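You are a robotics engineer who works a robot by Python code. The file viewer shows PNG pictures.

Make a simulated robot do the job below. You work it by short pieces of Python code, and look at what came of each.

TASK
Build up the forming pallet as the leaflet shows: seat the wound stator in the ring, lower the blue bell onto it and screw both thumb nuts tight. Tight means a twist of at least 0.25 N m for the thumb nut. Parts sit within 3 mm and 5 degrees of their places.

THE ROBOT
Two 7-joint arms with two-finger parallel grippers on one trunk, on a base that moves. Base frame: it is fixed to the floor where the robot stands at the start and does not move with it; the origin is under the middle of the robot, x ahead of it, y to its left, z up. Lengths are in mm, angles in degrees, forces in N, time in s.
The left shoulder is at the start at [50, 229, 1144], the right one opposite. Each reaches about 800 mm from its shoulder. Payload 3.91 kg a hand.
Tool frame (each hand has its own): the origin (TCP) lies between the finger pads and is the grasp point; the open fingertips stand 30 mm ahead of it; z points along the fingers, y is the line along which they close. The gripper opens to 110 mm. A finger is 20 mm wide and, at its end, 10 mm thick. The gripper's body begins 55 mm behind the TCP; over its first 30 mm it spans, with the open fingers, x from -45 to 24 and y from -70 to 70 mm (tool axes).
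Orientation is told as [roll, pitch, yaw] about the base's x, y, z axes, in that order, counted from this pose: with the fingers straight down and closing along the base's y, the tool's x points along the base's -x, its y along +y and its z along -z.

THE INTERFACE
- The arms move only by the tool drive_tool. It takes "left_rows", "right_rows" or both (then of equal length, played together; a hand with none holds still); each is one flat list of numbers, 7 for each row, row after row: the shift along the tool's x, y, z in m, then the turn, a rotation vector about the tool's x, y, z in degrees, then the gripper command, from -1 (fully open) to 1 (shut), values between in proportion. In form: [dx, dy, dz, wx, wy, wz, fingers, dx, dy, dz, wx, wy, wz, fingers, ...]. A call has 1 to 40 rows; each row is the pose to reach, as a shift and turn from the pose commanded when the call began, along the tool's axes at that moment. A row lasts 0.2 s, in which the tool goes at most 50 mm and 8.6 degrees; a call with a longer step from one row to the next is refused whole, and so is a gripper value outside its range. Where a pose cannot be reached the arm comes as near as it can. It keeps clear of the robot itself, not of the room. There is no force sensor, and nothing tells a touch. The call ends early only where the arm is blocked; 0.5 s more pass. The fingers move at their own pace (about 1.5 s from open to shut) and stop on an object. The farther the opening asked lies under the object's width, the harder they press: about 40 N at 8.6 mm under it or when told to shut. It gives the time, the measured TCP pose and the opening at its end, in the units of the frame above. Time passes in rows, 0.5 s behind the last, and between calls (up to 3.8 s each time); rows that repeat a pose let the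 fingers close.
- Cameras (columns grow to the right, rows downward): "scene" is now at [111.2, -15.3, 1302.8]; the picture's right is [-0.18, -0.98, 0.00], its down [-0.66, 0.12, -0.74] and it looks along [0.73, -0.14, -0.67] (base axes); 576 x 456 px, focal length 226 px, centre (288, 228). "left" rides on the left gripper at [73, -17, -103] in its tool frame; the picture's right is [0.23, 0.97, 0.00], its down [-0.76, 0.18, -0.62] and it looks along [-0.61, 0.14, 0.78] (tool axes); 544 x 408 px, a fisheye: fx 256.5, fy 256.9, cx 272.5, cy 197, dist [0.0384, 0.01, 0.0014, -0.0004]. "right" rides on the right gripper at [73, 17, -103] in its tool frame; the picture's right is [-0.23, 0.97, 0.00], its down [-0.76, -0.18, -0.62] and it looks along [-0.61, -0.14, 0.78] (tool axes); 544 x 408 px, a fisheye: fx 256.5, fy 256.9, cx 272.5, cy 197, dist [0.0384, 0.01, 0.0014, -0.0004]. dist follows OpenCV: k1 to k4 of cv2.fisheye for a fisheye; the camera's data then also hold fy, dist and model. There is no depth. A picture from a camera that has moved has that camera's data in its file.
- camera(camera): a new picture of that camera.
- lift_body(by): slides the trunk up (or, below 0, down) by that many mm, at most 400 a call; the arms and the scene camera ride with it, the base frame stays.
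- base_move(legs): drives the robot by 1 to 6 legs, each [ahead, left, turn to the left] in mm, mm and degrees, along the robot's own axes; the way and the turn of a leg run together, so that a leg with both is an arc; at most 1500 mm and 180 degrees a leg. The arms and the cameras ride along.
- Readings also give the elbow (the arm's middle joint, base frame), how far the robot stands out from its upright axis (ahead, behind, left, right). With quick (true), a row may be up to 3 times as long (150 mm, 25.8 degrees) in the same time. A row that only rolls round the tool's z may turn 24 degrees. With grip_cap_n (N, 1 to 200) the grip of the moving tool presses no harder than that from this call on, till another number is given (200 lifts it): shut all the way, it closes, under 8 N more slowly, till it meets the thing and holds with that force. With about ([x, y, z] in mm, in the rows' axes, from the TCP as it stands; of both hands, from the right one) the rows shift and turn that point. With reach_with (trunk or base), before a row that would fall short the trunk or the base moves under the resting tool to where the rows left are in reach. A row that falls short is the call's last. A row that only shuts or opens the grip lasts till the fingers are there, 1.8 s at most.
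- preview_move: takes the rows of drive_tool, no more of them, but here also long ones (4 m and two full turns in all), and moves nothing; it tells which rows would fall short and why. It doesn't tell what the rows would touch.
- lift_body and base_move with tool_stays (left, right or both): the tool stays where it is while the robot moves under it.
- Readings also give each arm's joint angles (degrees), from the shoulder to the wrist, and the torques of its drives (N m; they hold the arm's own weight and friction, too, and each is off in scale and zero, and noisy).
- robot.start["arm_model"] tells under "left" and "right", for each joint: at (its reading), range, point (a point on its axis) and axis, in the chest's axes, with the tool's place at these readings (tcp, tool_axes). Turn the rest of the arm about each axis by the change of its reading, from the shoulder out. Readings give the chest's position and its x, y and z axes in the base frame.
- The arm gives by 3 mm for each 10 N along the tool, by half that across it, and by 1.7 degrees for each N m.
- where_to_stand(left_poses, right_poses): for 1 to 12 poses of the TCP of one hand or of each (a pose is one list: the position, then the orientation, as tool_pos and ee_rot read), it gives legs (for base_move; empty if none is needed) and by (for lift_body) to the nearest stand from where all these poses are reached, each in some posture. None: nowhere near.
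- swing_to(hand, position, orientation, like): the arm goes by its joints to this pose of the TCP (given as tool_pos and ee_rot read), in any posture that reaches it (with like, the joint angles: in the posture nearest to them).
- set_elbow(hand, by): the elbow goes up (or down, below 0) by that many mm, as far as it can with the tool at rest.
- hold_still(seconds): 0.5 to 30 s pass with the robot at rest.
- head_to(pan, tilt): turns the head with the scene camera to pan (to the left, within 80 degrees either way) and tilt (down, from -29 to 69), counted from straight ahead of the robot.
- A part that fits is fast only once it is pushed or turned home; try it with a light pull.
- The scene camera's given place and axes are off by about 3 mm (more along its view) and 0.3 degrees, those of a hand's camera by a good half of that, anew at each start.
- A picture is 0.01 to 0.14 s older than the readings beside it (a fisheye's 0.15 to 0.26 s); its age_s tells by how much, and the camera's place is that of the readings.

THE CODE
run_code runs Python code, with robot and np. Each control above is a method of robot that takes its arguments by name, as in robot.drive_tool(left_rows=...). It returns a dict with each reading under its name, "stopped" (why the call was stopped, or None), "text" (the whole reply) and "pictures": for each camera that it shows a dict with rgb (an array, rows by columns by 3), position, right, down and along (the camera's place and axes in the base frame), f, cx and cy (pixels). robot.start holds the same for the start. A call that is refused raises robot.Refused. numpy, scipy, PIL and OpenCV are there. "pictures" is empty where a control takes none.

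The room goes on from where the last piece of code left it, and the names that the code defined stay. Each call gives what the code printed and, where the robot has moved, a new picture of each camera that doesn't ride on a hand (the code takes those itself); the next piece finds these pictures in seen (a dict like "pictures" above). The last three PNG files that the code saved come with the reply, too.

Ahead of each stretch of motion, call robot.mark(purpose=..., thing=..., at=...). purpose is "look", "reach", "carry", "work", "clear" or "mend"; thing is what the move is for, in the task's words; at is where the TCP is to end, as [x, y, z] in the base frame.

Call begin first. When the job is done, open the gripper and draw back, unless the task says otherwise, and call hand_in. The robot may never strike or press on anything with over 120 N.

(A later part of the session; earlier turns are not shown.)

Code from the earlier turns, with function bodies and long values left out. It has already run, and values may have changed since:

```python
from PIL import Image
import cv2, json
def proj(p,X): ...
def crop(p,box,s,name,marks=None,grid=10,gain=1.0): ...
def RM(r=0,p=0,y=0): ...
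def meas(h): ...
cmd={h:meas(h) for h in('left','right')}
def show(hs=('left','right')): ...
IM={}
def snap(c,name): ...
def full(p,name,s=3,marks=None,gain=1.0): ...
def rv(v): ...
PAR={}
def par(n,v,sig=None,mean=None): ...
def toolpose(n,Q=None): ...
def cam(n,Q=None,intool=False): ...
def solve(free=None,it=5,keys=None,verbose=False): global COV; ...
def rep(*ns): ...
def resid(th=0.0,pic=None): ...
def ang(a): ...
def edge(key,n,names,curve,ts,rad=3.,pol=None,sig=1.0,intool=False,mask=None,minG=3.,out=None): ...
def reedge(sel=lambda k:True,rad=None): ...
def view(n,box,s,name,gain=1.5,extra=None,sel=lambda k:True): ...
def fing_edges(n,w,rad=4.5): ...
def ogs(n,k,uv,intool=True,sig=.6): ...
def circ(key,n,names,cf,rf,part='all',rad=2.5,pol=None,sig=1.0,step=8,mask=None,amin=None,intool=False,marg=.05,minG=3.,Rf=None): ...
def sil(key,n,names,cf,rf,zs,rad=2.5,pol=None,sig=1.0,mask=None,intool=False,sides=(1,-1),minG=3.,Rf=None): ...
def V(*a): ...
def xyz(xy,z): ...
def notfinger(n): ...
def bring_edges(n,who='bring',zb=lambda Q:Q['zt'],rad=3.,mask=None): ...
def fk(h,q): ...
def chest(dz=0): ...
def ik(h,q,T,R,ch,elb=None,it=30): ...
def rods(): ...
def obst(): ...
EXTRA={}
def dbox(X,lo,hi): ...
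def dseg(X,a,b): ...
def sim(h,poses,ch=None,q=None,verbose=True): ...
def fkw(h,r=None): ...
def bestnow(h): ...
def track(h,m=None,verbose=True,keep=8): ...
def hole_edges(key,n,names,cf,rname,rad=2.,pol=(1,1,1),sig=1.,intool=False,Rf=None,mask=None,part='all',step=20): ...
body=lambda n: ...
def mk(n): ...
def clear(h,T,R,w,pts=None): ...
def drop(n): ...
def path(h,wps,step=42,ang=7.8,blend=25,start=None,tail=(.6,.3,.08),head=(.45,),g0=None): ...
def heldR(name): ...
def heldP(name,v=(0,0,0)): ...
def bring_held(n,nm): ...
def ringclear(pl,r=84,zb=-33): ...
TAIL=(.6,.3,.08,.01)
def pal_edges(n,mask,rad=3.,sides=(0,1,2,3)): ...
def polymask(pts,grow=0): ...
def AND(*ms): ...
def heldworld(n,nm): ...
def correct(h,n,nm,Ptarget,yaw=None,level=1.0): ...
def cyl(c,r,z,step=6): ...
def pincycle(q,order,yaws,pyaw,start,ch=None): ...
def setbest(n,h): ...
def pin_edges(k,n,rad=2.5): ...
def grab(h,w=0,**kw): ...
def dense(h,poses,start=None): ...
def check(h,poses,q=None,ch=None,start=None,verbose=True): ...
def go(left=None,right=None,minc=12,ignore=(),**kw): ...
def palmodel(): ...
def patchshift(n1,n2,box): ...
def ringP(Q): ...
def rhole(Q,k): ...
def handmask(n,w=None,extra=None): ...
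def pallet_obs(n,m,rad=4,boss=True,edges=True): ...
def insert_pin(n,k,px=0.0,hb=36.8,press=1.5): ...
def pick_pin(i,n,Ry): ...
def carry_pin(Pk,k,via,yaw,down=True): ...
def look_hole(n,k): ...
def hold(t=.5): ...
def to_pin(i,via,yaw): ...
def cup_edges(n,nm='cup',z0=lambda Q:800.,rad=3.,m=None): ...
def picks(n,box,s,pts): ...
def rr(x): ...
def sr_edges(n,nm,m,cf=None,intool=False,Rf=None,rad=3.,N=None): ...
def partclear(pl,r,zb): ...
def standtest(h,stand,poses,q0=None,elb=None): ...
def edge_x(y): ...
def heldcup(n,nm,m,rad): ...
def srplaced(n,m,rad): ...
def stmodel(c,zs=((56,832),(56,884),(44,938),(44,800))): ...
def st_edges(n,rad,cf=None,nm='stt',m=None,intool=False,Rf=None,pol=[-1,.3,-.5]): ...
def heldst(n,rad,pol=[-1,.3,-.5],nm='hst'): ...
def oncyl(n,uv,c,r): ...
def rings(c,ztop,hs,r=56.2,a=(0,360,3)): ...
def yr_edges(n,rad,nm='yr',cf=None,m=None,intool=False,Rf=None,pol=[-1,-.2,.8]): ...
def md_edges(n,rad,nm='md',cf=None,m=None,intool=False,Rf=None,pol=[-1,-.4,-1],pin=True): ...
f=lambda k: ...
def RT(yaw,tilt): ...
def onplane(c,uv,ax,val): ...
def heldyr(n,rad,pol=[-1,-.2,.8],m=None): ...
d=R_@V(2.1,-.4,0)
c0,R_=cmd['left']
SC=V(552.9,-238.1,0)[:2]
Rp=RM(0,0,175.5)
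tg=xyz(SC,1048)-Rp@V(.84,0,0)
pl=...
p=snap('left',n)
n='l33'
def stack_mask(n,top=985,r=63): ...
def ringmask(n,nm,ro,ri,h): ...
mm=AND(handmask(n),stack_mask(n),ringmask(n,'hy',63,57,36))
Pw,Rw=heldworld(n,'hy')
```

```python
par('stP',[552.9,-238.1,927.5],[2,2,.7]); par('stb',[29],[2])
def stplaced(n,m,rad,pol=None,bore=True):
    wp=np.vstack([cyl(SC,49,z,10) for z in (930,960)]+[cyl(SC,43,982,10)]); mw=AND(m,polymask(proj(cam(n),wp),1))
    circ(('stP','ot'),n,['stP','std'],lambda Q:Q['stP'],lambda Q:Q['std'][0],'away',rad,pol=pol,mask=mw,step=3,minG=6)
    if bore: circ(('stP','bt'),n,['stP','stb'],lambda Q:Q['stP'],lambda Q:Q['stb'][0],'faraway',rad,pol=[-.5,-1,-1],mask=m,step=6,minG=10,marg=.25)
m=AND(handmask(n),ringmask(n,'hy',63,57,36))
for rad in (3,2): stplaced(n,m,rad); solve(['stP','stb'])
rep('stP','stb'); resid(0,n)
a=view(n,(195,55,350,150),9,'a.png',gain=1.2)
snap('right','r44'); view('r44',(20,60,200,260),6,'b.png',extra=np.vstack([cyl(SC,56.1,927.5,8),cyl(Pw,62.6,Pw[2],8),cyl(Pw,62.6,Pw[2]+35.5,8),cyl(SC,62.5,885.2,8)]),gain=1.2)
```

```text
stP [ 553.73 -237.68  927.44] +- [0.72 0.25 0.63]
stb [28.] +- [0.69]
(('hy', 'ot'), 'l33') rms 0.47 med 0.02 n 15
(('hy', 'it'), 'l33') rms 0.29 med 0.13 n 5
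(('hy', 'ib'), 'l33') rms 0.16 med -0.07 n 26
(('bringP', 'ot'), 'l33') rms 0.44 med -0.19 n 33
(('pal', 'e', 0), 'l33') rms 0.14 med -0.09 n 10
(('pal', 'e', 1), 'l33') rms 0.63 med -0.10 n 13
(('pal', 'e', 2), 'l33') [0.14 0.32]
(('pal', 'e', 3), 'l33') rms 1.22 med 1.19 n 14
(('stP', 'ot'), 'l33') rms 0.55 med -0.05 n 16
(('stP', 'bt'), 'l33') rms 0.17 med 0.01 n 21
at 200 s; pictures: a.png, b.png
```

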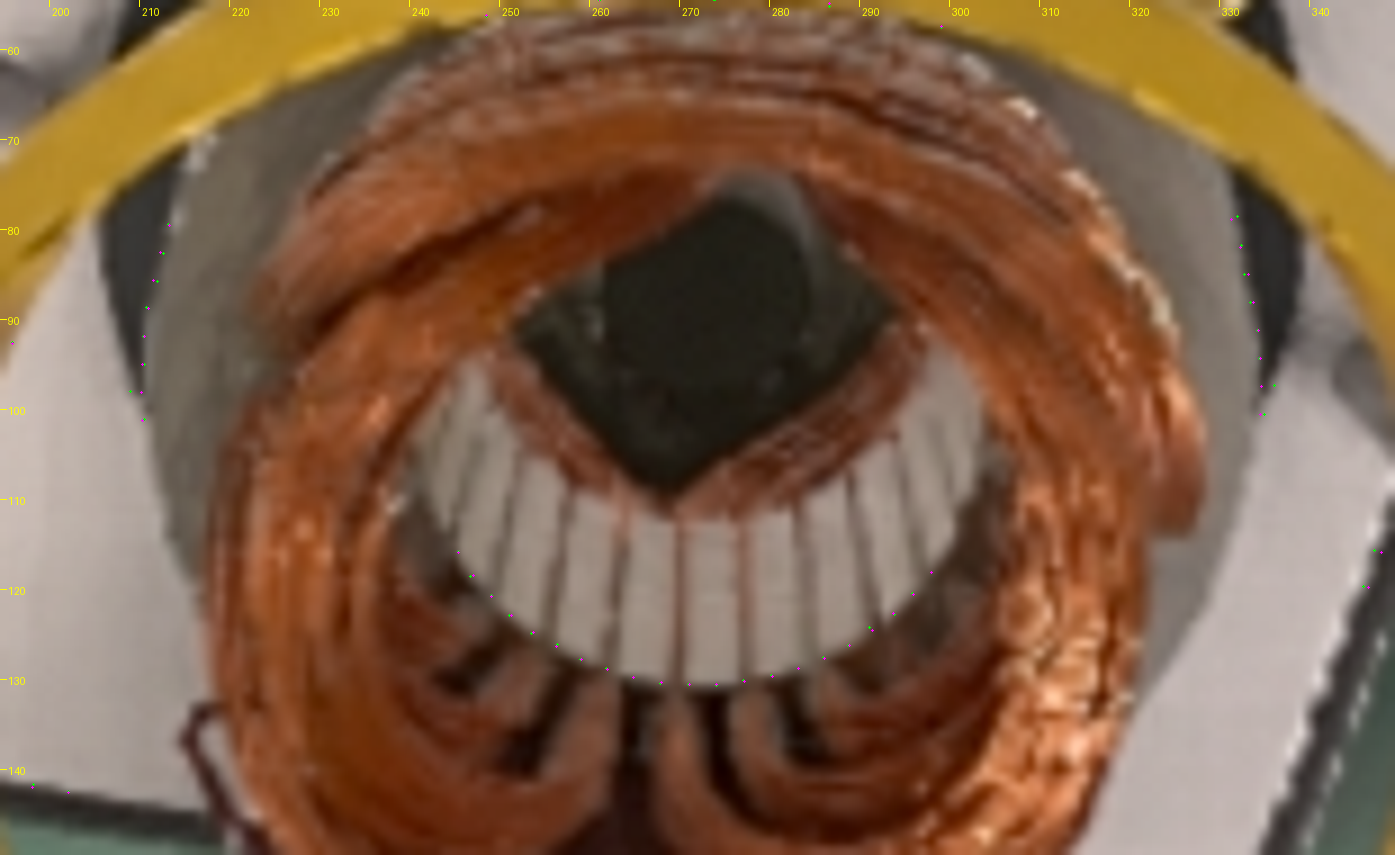

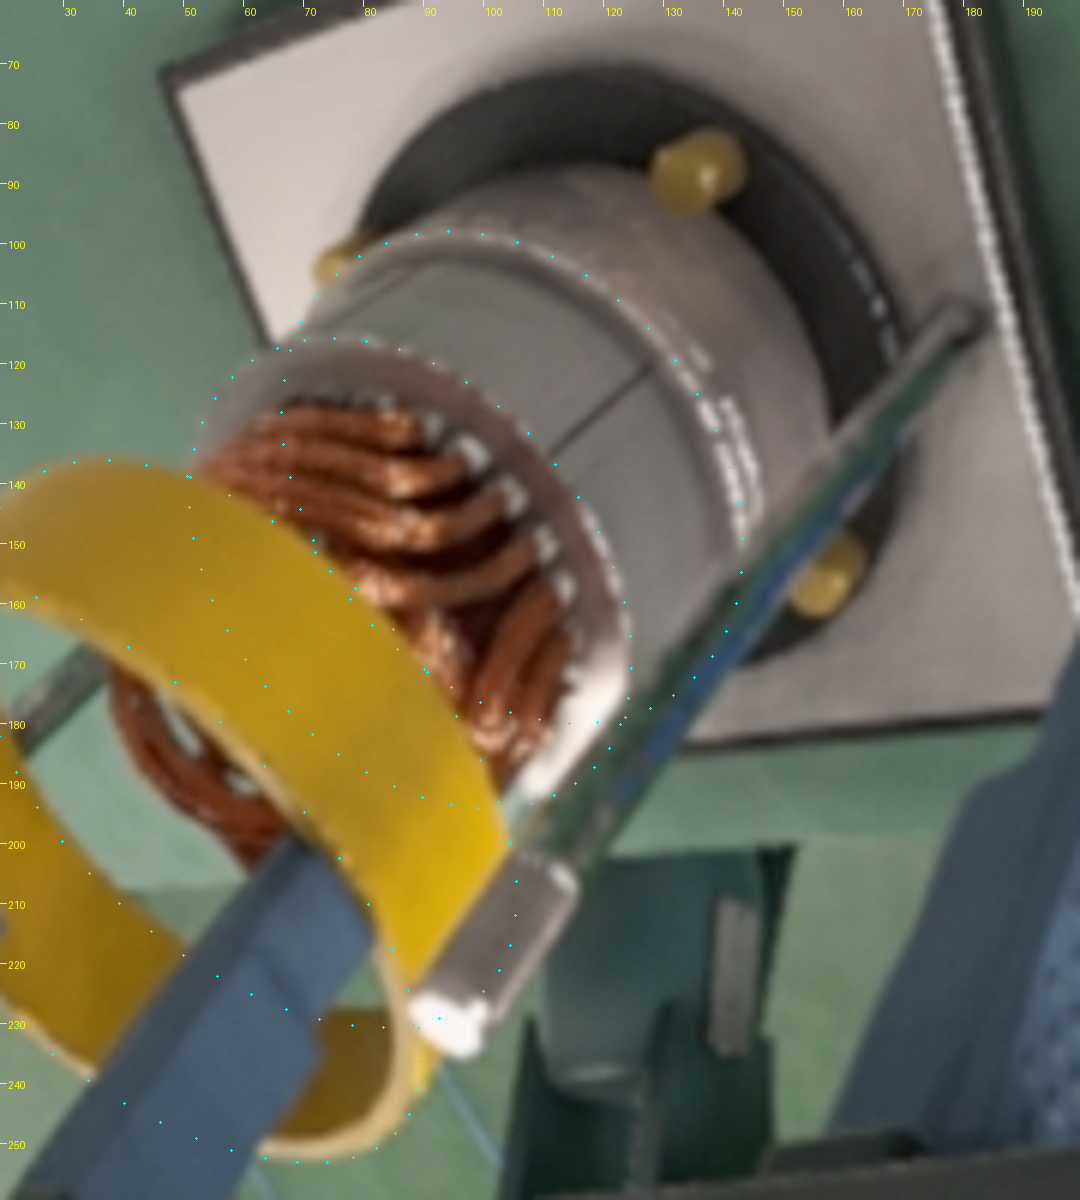

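```python
c0,R_=cmd['left']; c1=c0+V(1.0,-.3,0)
go(left=[(c1+V(0,0,-z),R_,110) for z in (6,16,26,33,39,46,53,57,58)])
n='l34'; p=snap('left',n)
print(patchshift('l33',n,(165,100,185,125)),patchshift('l33',n,(355,100,380,150)))
mm=AND(handmask(n),stack_mask(n),ringmask(n,'hy',63,57,36))
for rad in (4,2.5): pallet_obs(n,mm,rad,boss=False); solve(['n_'+n])
m=AND(handmask(n),ringmask(n,'hy',63,57,36))
for rad in (3,2): stplaced(n,m,rad); solve(['stP','stb'])
rep('stP','stb','n_'+n); Pw,Rw=heldworld(n,'hy'); print(Pw,Rw[:,2],toolpose(n)[0])
view(n,(150,0,400,240),5,'a.png',gain=1.2)
snap('scene','s25'); crop(IM['s25'],(265,235,360,340),8,'b.png',gain=1.3)
```

```text
left 9 rows; err 0.0 q [ 103.   -6. -103.   84.  -76.   77.   86.] margins [63. 17. 44. 60. 88. 33. 86.] elbow [ 537.   55. 1242.] {'body': 23, 'wrist': 64, 'cam': 94, 'fing': 23, 'fore': 107, 'upper': 212}
t 204.4 stopped None base [178.0, -96.0, -3.4] chest z 1179.1
  left [ 551.6 -239.1  987.7] [-0.3, -0.1, 175.3] w 96.3 | meas-cmd [-1.46 -0.77 -2.3 ] [ 0.31  0.08 -0.2 ]
    q [102.5, -6.4, -103.2, 83.7, -75.7, 77.5, 85.8] tq [12.94, 2.64, 7.54, -1.96, -0.06, 0.03, 0.13] elb [534.6, 54.4, 1238.2]
[-0.11 -1.18] [ 0.51 -1.48]
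stP [ 553.63 -237.92  927.4 ] +- [0.55 0.2  0.58]
stb [27.78] +- [0.51]
n_l34 [ 0.55  0.14  0.36  0.02 -0.08  0.01] +- None
[ 553.63 -238.59  930.23] [-0.   -0.01  1.  ] [ 552.85 -238.95  988.18]
at 206 s; pictures: scene, a.png, b.png
```

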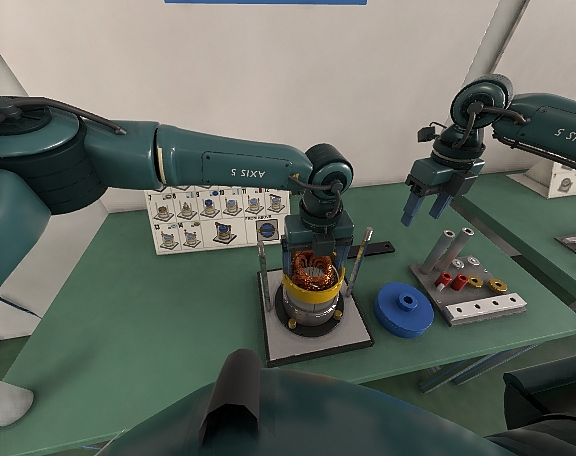

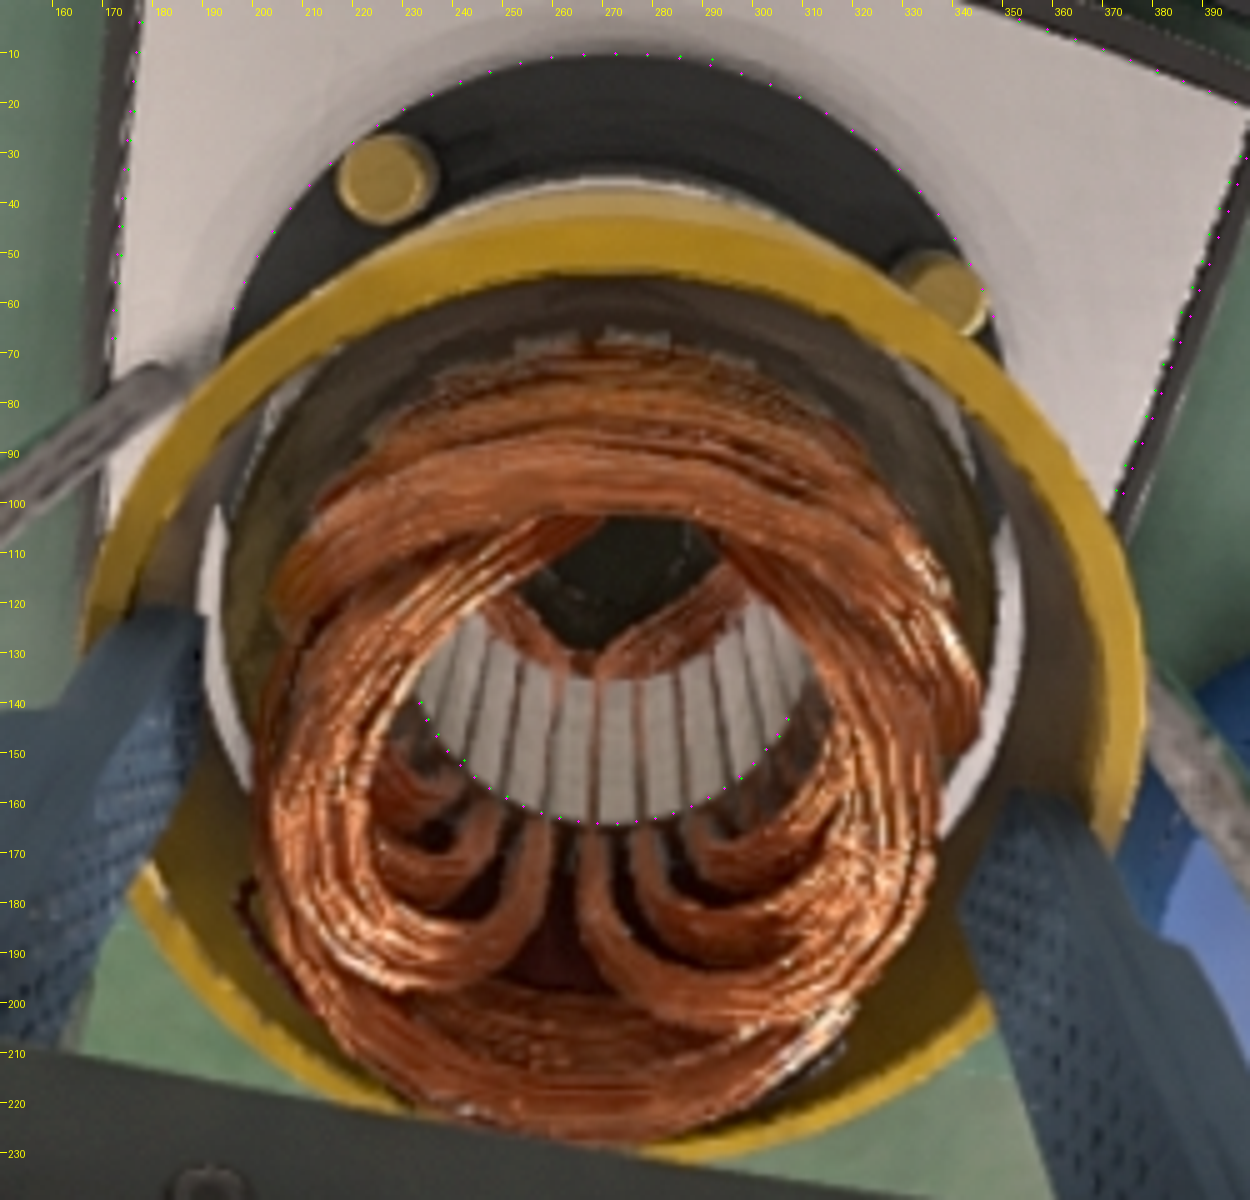

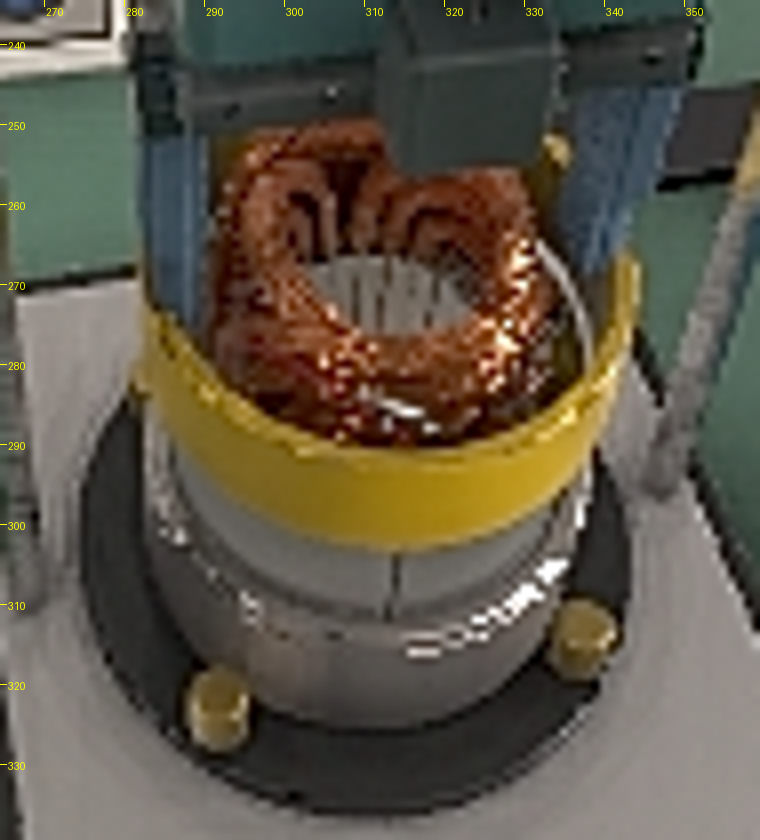

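```python
c0,R_=cmd['left']; c1=c0+V(-.2,.5,0)
go(left=[(c1+V(0,0,-z),R_,110) for z in (1.5,5,11,18,24,28,29.3,29.5)])
n='l35'; p=snap('left',n)
mm=AND(handmask(n),stack_mask(n),ringmask(n,'hy',63,57,36))
for rad in (4,2.5): pallet_obs(n,mm,rad,boss=False); solve(['n_'+n])
Pw,Rw=heldworld(n,'hy'); print(Pw,Rw[:,2],toolpose(n)[0])
view(n,(140,0,410,240),4,'a.png',gain=1.2)
```

```text
left 8 rows; err 0.0 q [ 100.   -7. -106.   84.  -78.   75.   87.] margins [68. 16. 41. 60. 86. 38. 85.] elbow [ 539.   53. 1226.] {'body': 22, 'wrist': 52, 'cam': 79, 'fing': 22, 'fore': 82, 'upper': 199}
t 209.3 stopped None base [178.0, -96.0, -3.4] chest z 1179.1
  left [ 552.6 -236.2  959.9] [-0.1, 0.0, 175.3] w 96.3 | meas-cmd [-0.26  1.63 -0.6 ] [ 0.1  -0.01 -0.2 ]
    q [99.8, -6.7, -105.7, 83.8, -78.1, 74.7, 86.3] tq [12.08, 1.08, 6.9, -2.04, 0.02, 0.21, 0.1] elb [539.3, 53.6, 1225.0]
[ 553.   -237.25  902.25] [-0. -0.  1.] [ 552.18 -237.32  960.19]
at 209 s; pictures: scene, a.png
```

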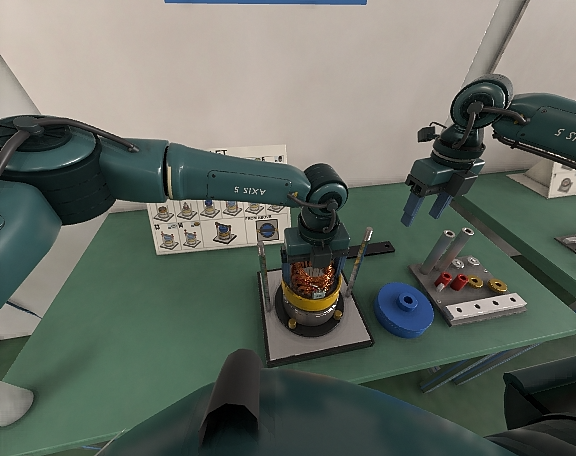

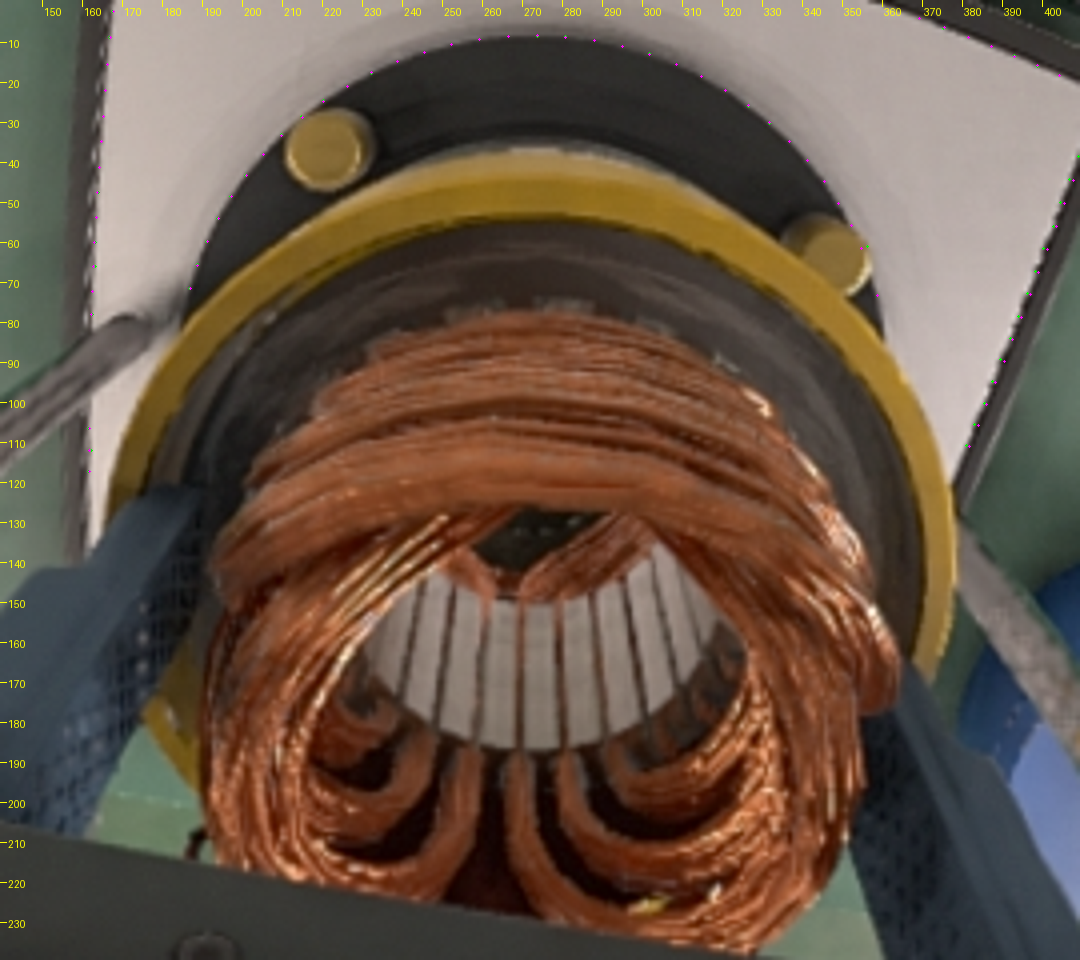

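```python
c0,R_=cmd['left']; c1=c0+V(0,-.3,-2)
go(left=[(c1,R_,110),(c1,R_,110),(c1,R_,88)])
n='l36'; p=snap('left',n); crop(p,(140,0,410,240),4,'a.png',gain=1.2)
snap('scene','s26'); crop(IM['s26'],(265,235,360,340),8,'b.png',gain=1.3)
```

```text
left 3 rows; err 0.0 q [ 100.   -7. -106.   84.  -78.   74.   87.] margins [70. 16. 41. 60. 86. 41. 85.] elbow [ 539.   52. 1225.] {'body': 22, 'wrist': 52, 'cam': 79, 'fing': 22, 'fore': 80, 'upper': 198}
t 212.5 stopped None base [178.0, -95.9, -3.4] chest z 1179.1
  left [ 552.6 -237.6  958.1] [0.0, 0.2, 175.3] w 92.7 | meas-cmd [-0.26  0.53 -0.4 ] [-0.02 -0.2  -0.2 ]
    q [99.6, -6.8, -105.8, 83.8, -78.3, 74.5, 86.4] tq [12.28, 1.94, 6.46, -1.3, -0.04, 0.12, 0.1] elb [537.8, 49.9, 1224.4]
at 213 s; pictures: scene, a.png, b.png
```

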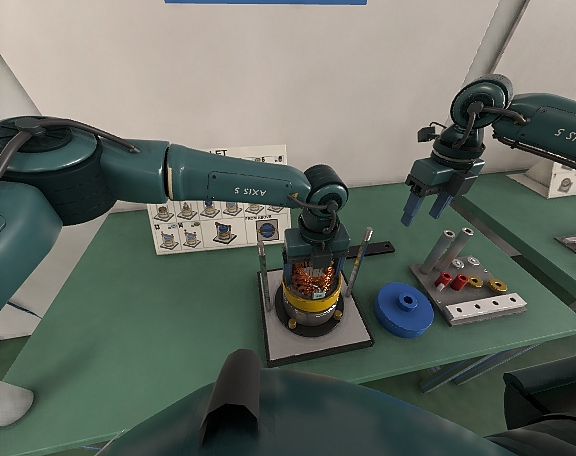

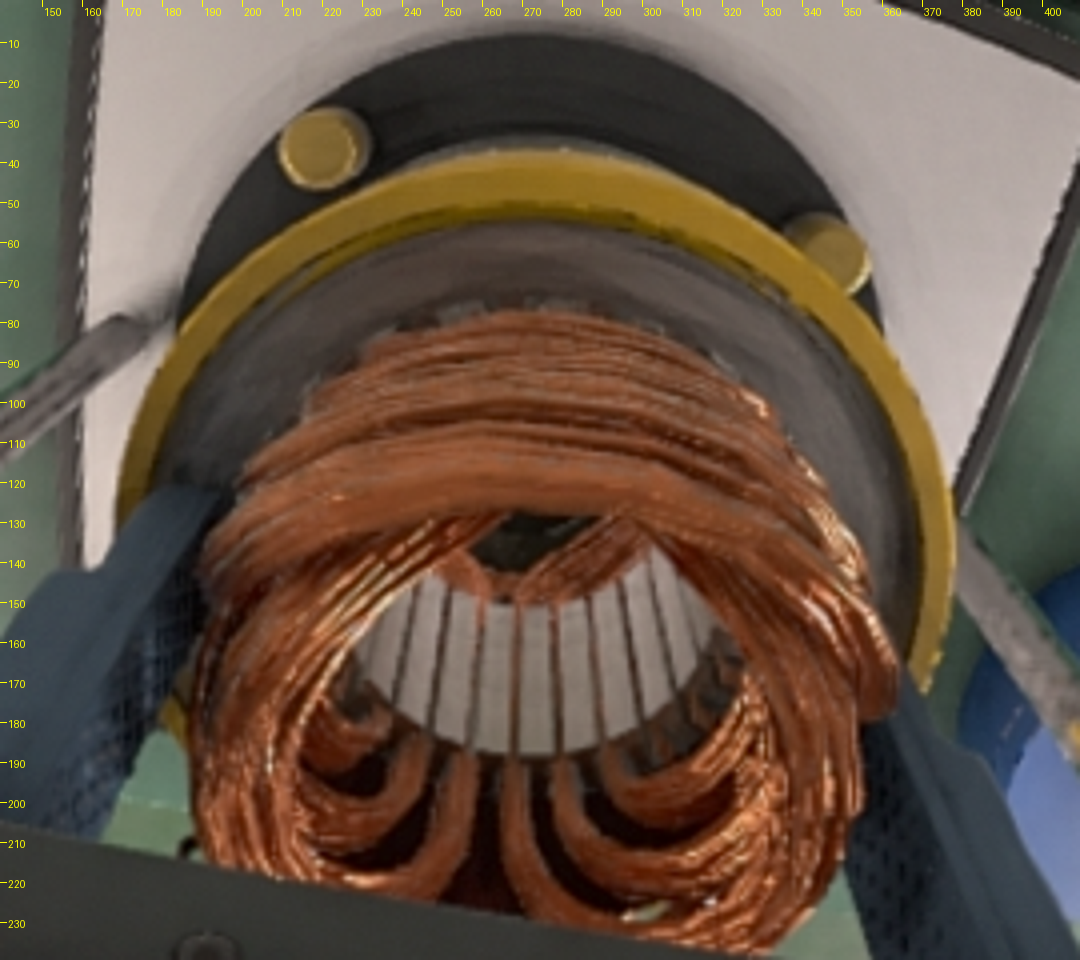

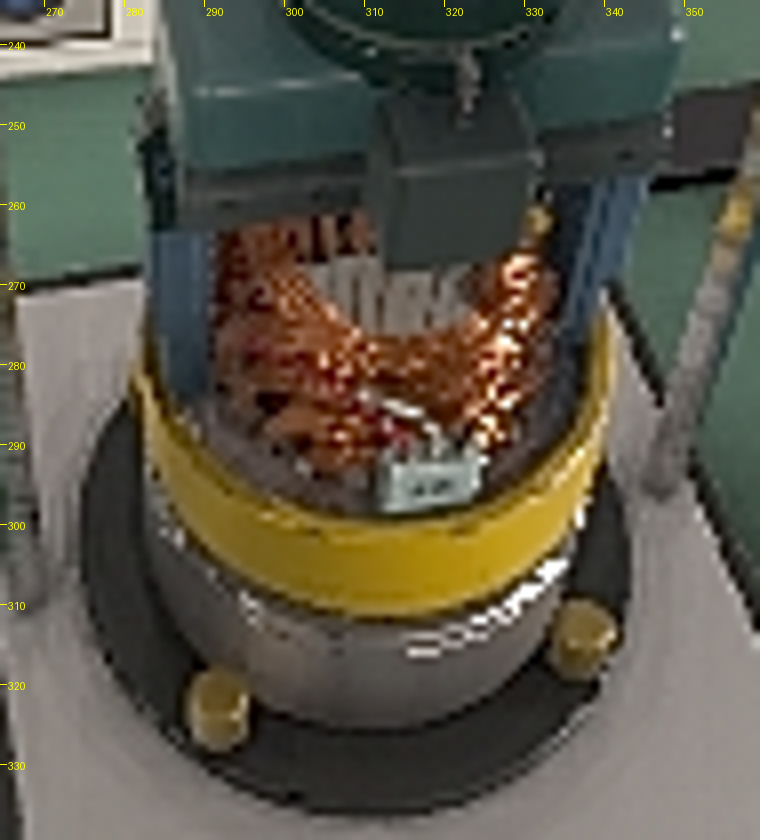

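```python
hold(1.0); show(('left',))
n='l37'; p=snap('left',n); crop(p,(140,0,410,240),4,'a.png',gain=1.2)
snap('scene','s27'); view('s27',(265,235,360,340),8,'b.png',gain=1.3,extra=np.vstack([xyz(SC,z)+62.6*ang(np.arange(110,260,8)) for z in (885.2,920.7)]))
snap('right','r45'); view('r45',(20,60,200,260),5,'c.png',extra=np.vstack([xyz(SC,z)+62.6*ang(np.arange(-150,30,8)) for z in (885.2,920.7)]),gain=1.2)
```

```text
t 213.5 stopped None base [178.0, -96.0, -3.4] chest z 1179.1
  left [ 552.6 -237.6  958.1] [0.0, 0.2, 175.3] w 92.7 | meas-cmd [-0.26  0.53 -0.4 ] [-0.02 -0.2  -0.2 ]
    q [99.7, -6.8, -105.8, 83.8, -78.3, 74.5, 86.4] tq [12.19, 1.66, 7.09, -2.04, -0.08, 0.13, 0.09] elb [537.8, 49.9, 1224.4]
at 214 s; pictures: scene, a.png, b.png, c.png
```

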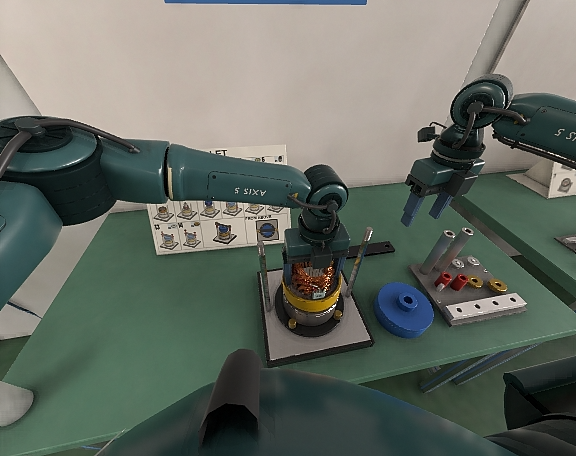

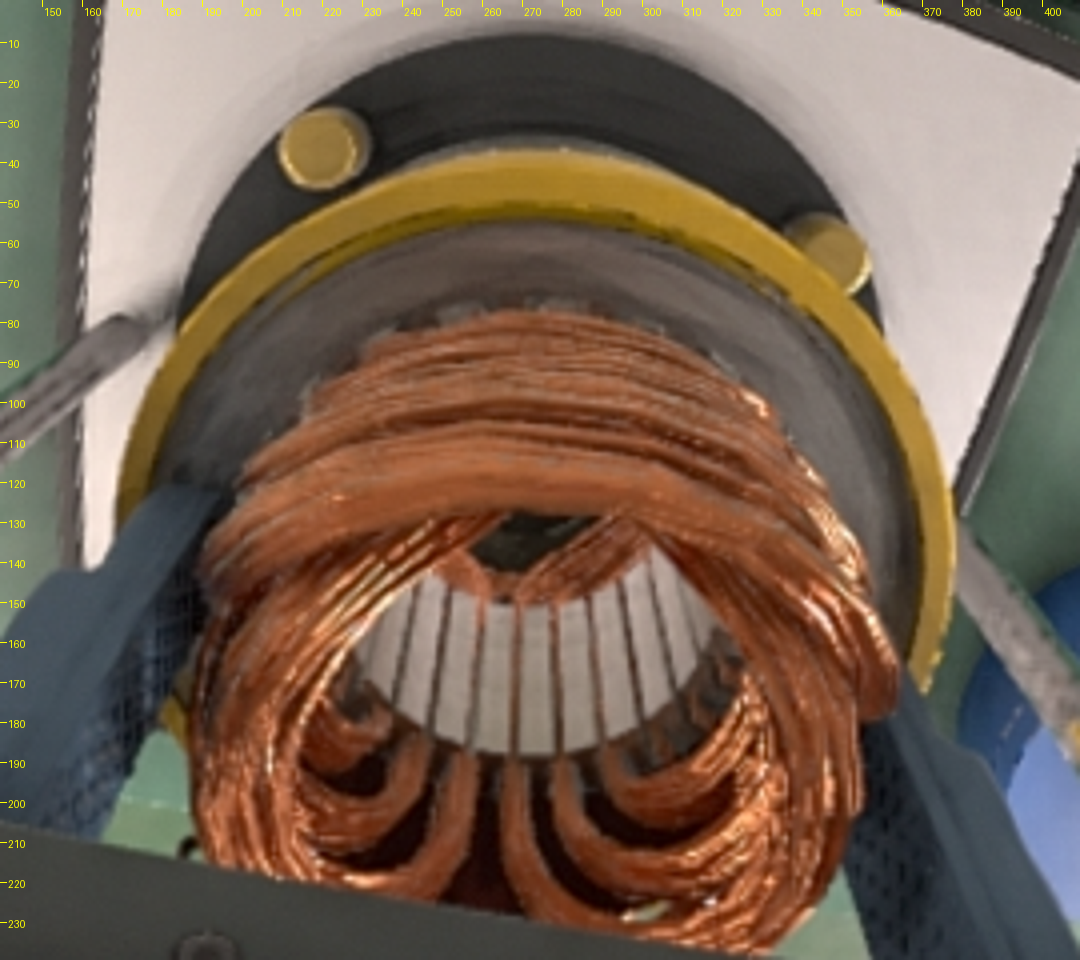

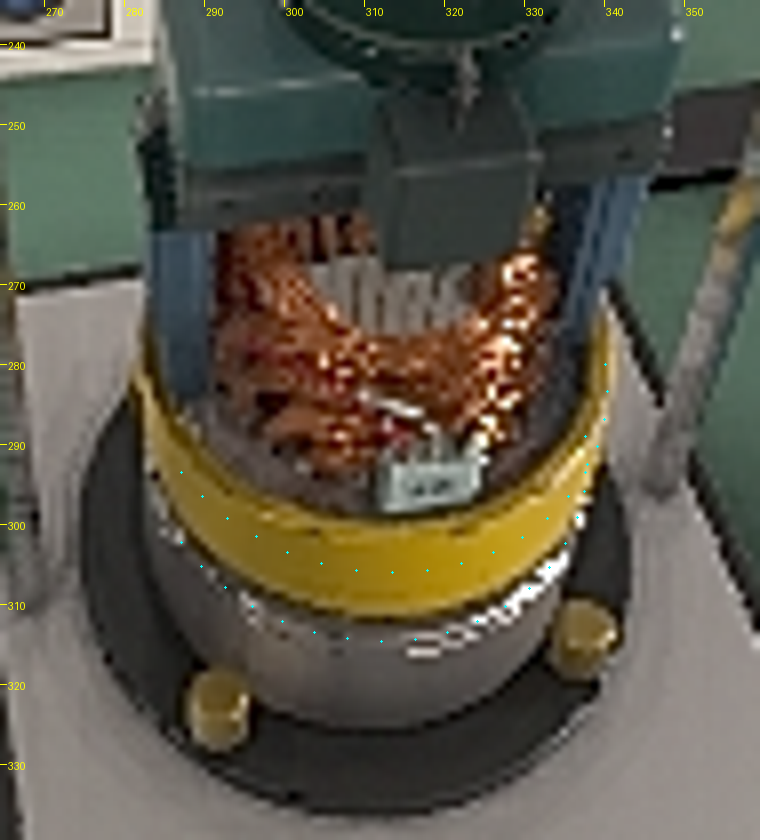

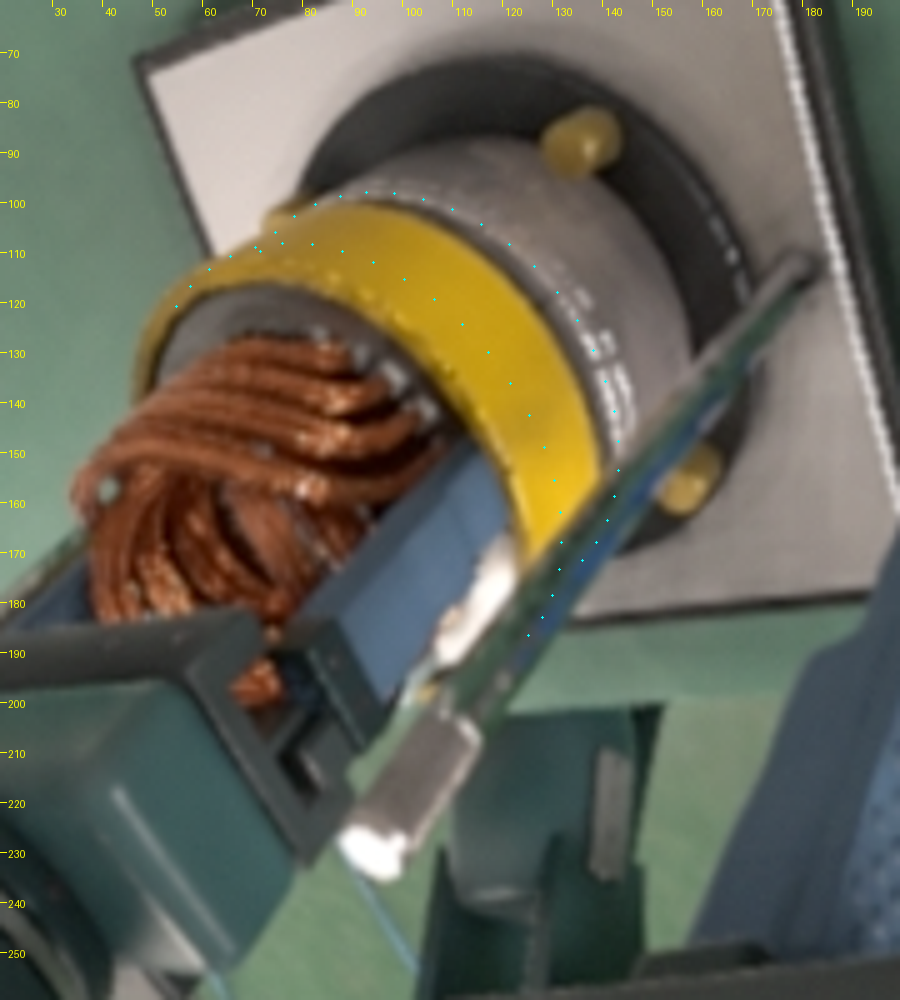

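```python
par('yp',[553.2,-237.8,896,0,0],[1.5,1.5,5,3,3])
ypR=lambda Q:rv([Q['yp'][3],Q['yp'][4],0]); ypP=lambda v:(lambda Q:Q['yp'][:3]+ypR(Q)@V(*v(Q)))
def yplaced(n,rad,m=None,top=True):
    kw=dict(mask=m,Rf=ypR,step=5,minG=10,pol=[-.5,-.4,1]); N=['yp','yrd']
    circ(('yp','ob'),n,N,ypP(lambda Q:(0,0,0)),lambda Q:Q['yrd'][0],'toward',rad,marg=.1,**kw)
    circ(('yp','ot'),n,N,ypP(lambda Q:(0,0,Q['yrd'][2])),lambda Q:Q['yrd'][0],'faraway',rad,**kw)
    kw['pol']=[.5,.4,-1]
    if top: circ(('yp','it'),n,N,ypP(lambda Q:(0,0,Q['yrd'][2])),lambda Q:Q['yrd'][1],'toward',rad,marg=.15,**kw)
def othermask(n,h,w):
    T,R=meas(h); c=cam(n); ms=[]
    for s in(1,-1): ms.append(polymask(proj(c,np.array([T+R@V(x,s*(w/2+y),z) for x in(-11,11) for y,z in((0,30),(10,30),(17,2),(17,-55),(0,-55))])),2))
    ms.append(polymask(proj(c,np.array([T+R@V(x,y,z) for x in(-45,26) for y in(-74,74) for z in(-52,-125)])),2))
    return AND(*ms)
def wmask(n): return polymask(proj(cam(n),np.vstack([cyl(SC,49,z,10) for z in (930,960)]+[cyl(SC,43,982,10)])),1)
n='l37'; mm=AND(handmask(n),stack_mask(n),polymask(proj(cam(n),cyl(SC,64,935)),3))
for rad in (4,2.5): pallet_obs(n,mm,rad,boss=False); solve(['n_'+n])
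n='r45'; mr=AND(handmask(n),othermask(n,'left',92.7)); mm=AND(mr,stack_mask(n),polymask(proj(cam(n),cyl(SC,64,935)),3))
for rad in (4,2.5): pallet_obs(n,mm,rad,boss=False); solve(['n_'+n])
n='s27'; msn=othermask(n,'left',92.7); mm=AND(msn,stack_mask(n),polymask(proj(cam(n),cyl(SC,64,935)),3))
for rad in (3,2): pallet_obs(n,mm,rad,boss=False); solve(['n_'+n])
for rad in (3,2,1.5):
    yplaced('l37',rad,AND(handmask('l37'),wmask('l37')),top=False); yplaced('r45',rad,AND(mr,wmask('r45'))); yplaced('s27',rad,AND(msn,wmask('s27'))); solve(['yp'])
rep('yp','n_l37','n_r45','n_s27')
f=lambda k:k[0][0]=='yp'
im=Image.new('RGB',(1800,900)); im.paste(view('s27',(275,260,350,325),11,None,sel=f,gain=1.2),(0,0)); im.paste(view('r45',(40,85,150,185),8,None,sel=f,gain=1.2),(850,0)); im.save('a.png')
view('l37',(150,20,400,200),5,'b.png',sel=f,gain=1.4)
```

```text
yp [ 553.63 -238.78  897.36   -1.16    0.48] +- [0.56 0.55 0.53 0.94 0.78]
n_l37 [-0.91  0.08  0.25  0.    0.08 -0.03] +- None
n_r45 [-0.1  -0.15 -0.02 -0.04  0.03 -0.02] +- None
n_s27 [-0.07  0.02 -0.    0.    0.03 -0.03] +- None
at 214 s; pictures: a.png, b.png
```

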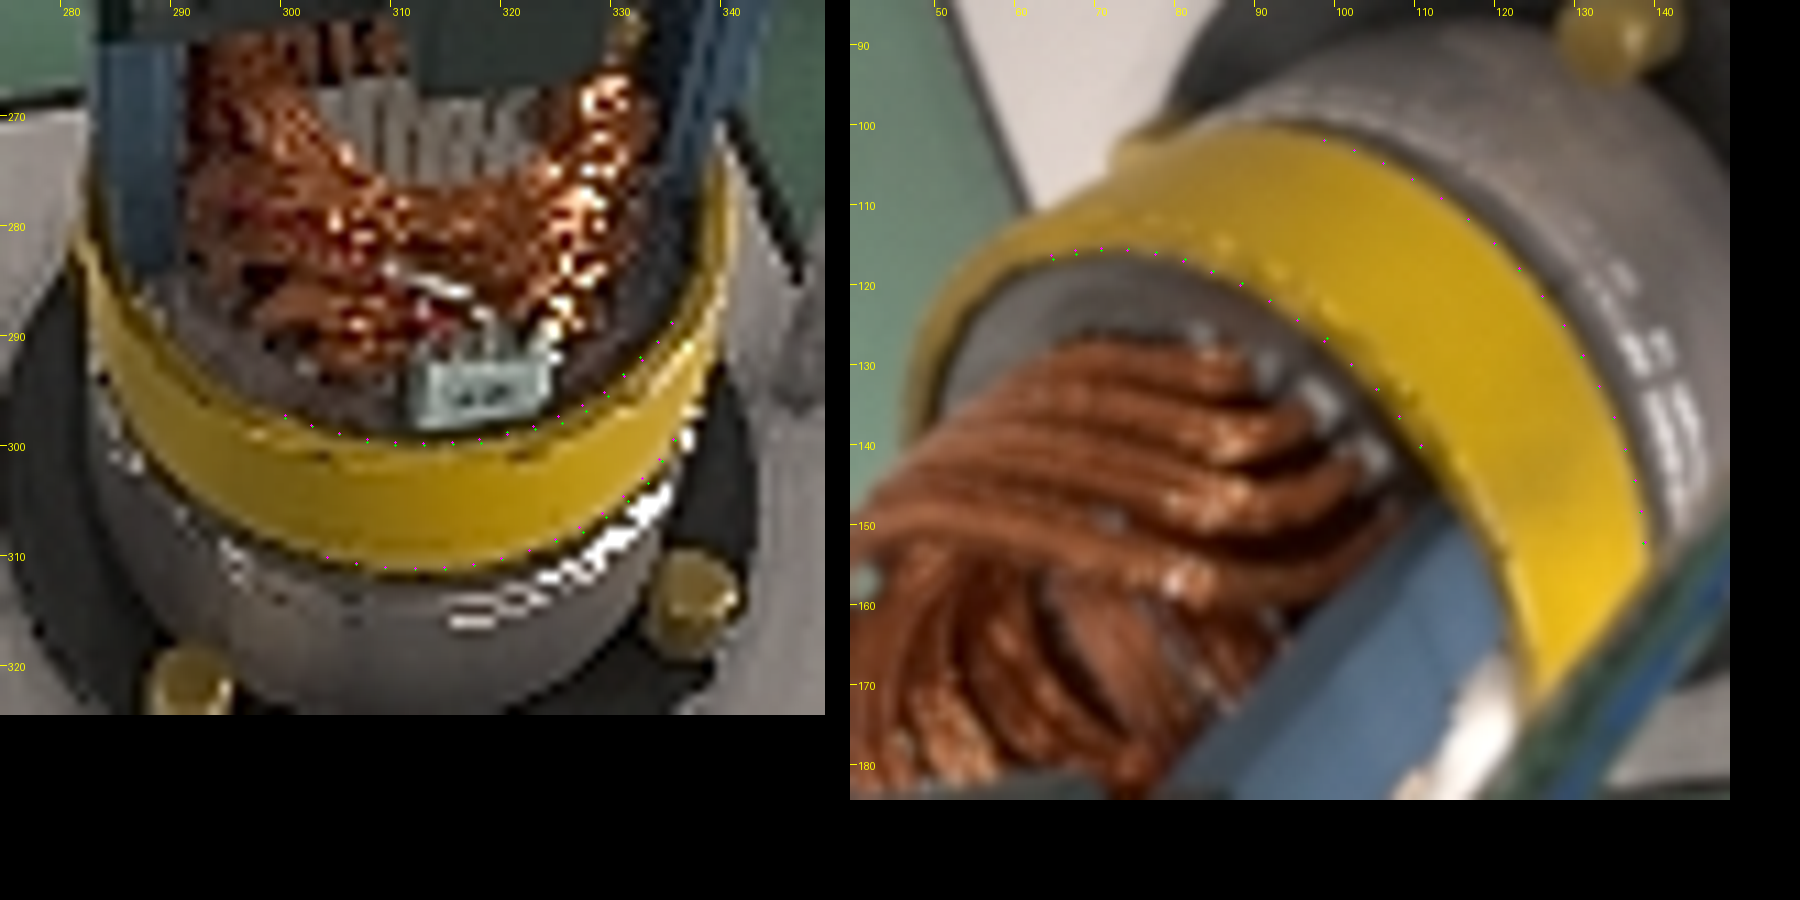

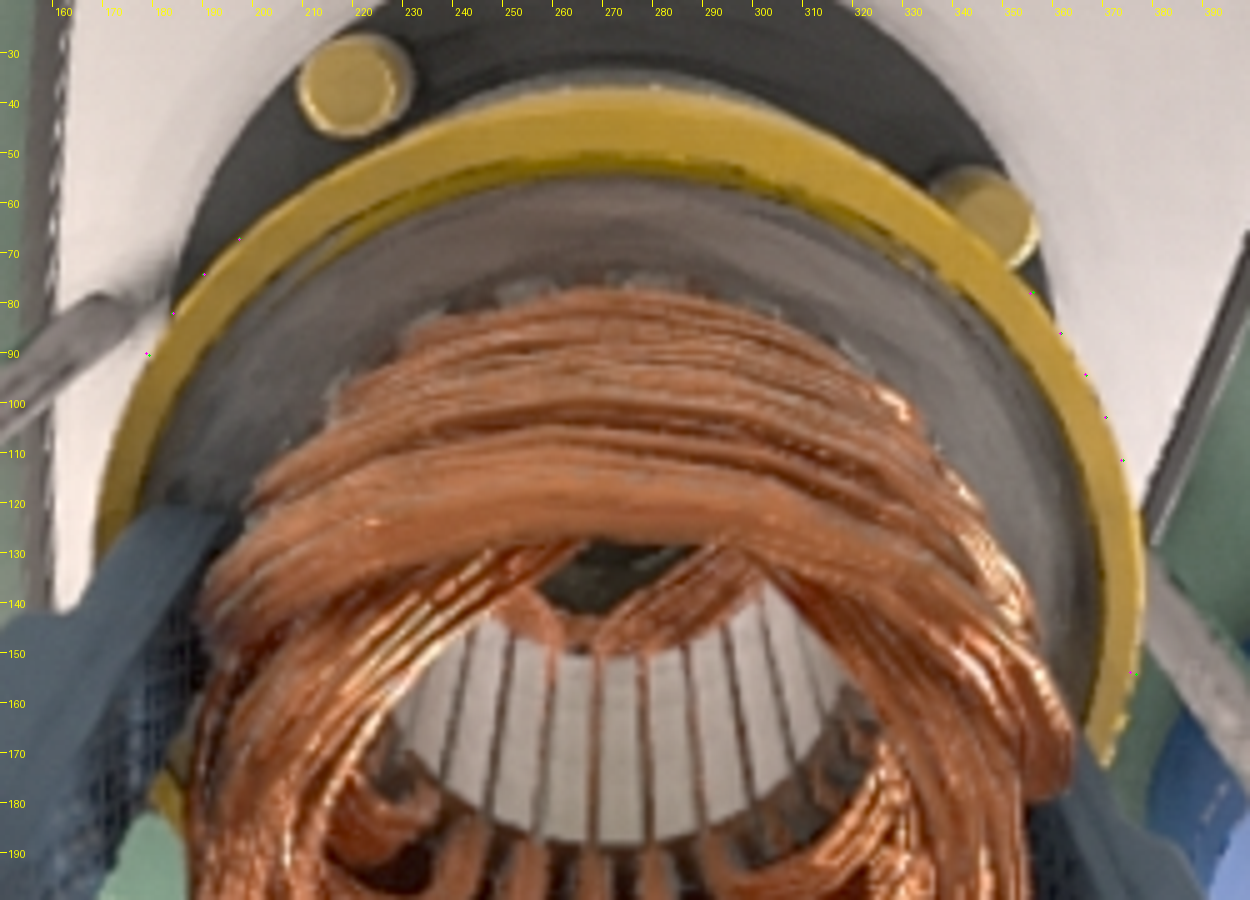

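```python
c0,R_=cmd['left']; c1=c0+V(0,.8,0)
go(left=[(c1,R_,75),(c1,R_,75),(c1,R_,75)])
n='l38'; p=snap('left',n); crop(p,(140,0,410,240),4,'a.png',gain=1.2)
snap('scene','s28'); view('s28',(265,235,360,340),8,'b.png',gain=1.3,extra=np.vstack([xyz(SC,z)+62.6*ang(np.arange(110,260,8)) for z in (885.2,920.7)]))
```

```text
left 3 rows; err 0.0 q [ 100.   -7. -106.   84.  -78.   74.   87.] margins [70. 16. 41. 60. 86. 41. 85.] elbow [ 539.   53. 1225.] {'body': 22, 'wrist': 51, 'cam': 78, 'fing': 39, 'fore': 80, 'upper': 199}
t 214.5 stopped None base [178.0, -96.0, -3.4] chest z 1179.1
  left [ 552.6 -237.6  958.1] [0.0, 0.2, 175.3] w 92.7 | meas-cmd [-0.26 -0.27 -0.4 ] [-0.02 -0.2  -0.2 ]
    q [99.7, -6.7, -105.8, 83.9, -78.3, 74.5, 86.4] tq [12.09, 1.9, 6.5, -1.8, -0.01, 0.59, 0.11] elb [538.6, 54.3, 1225.3]
at 215 s; pictures: scene, a.png, b.png
```

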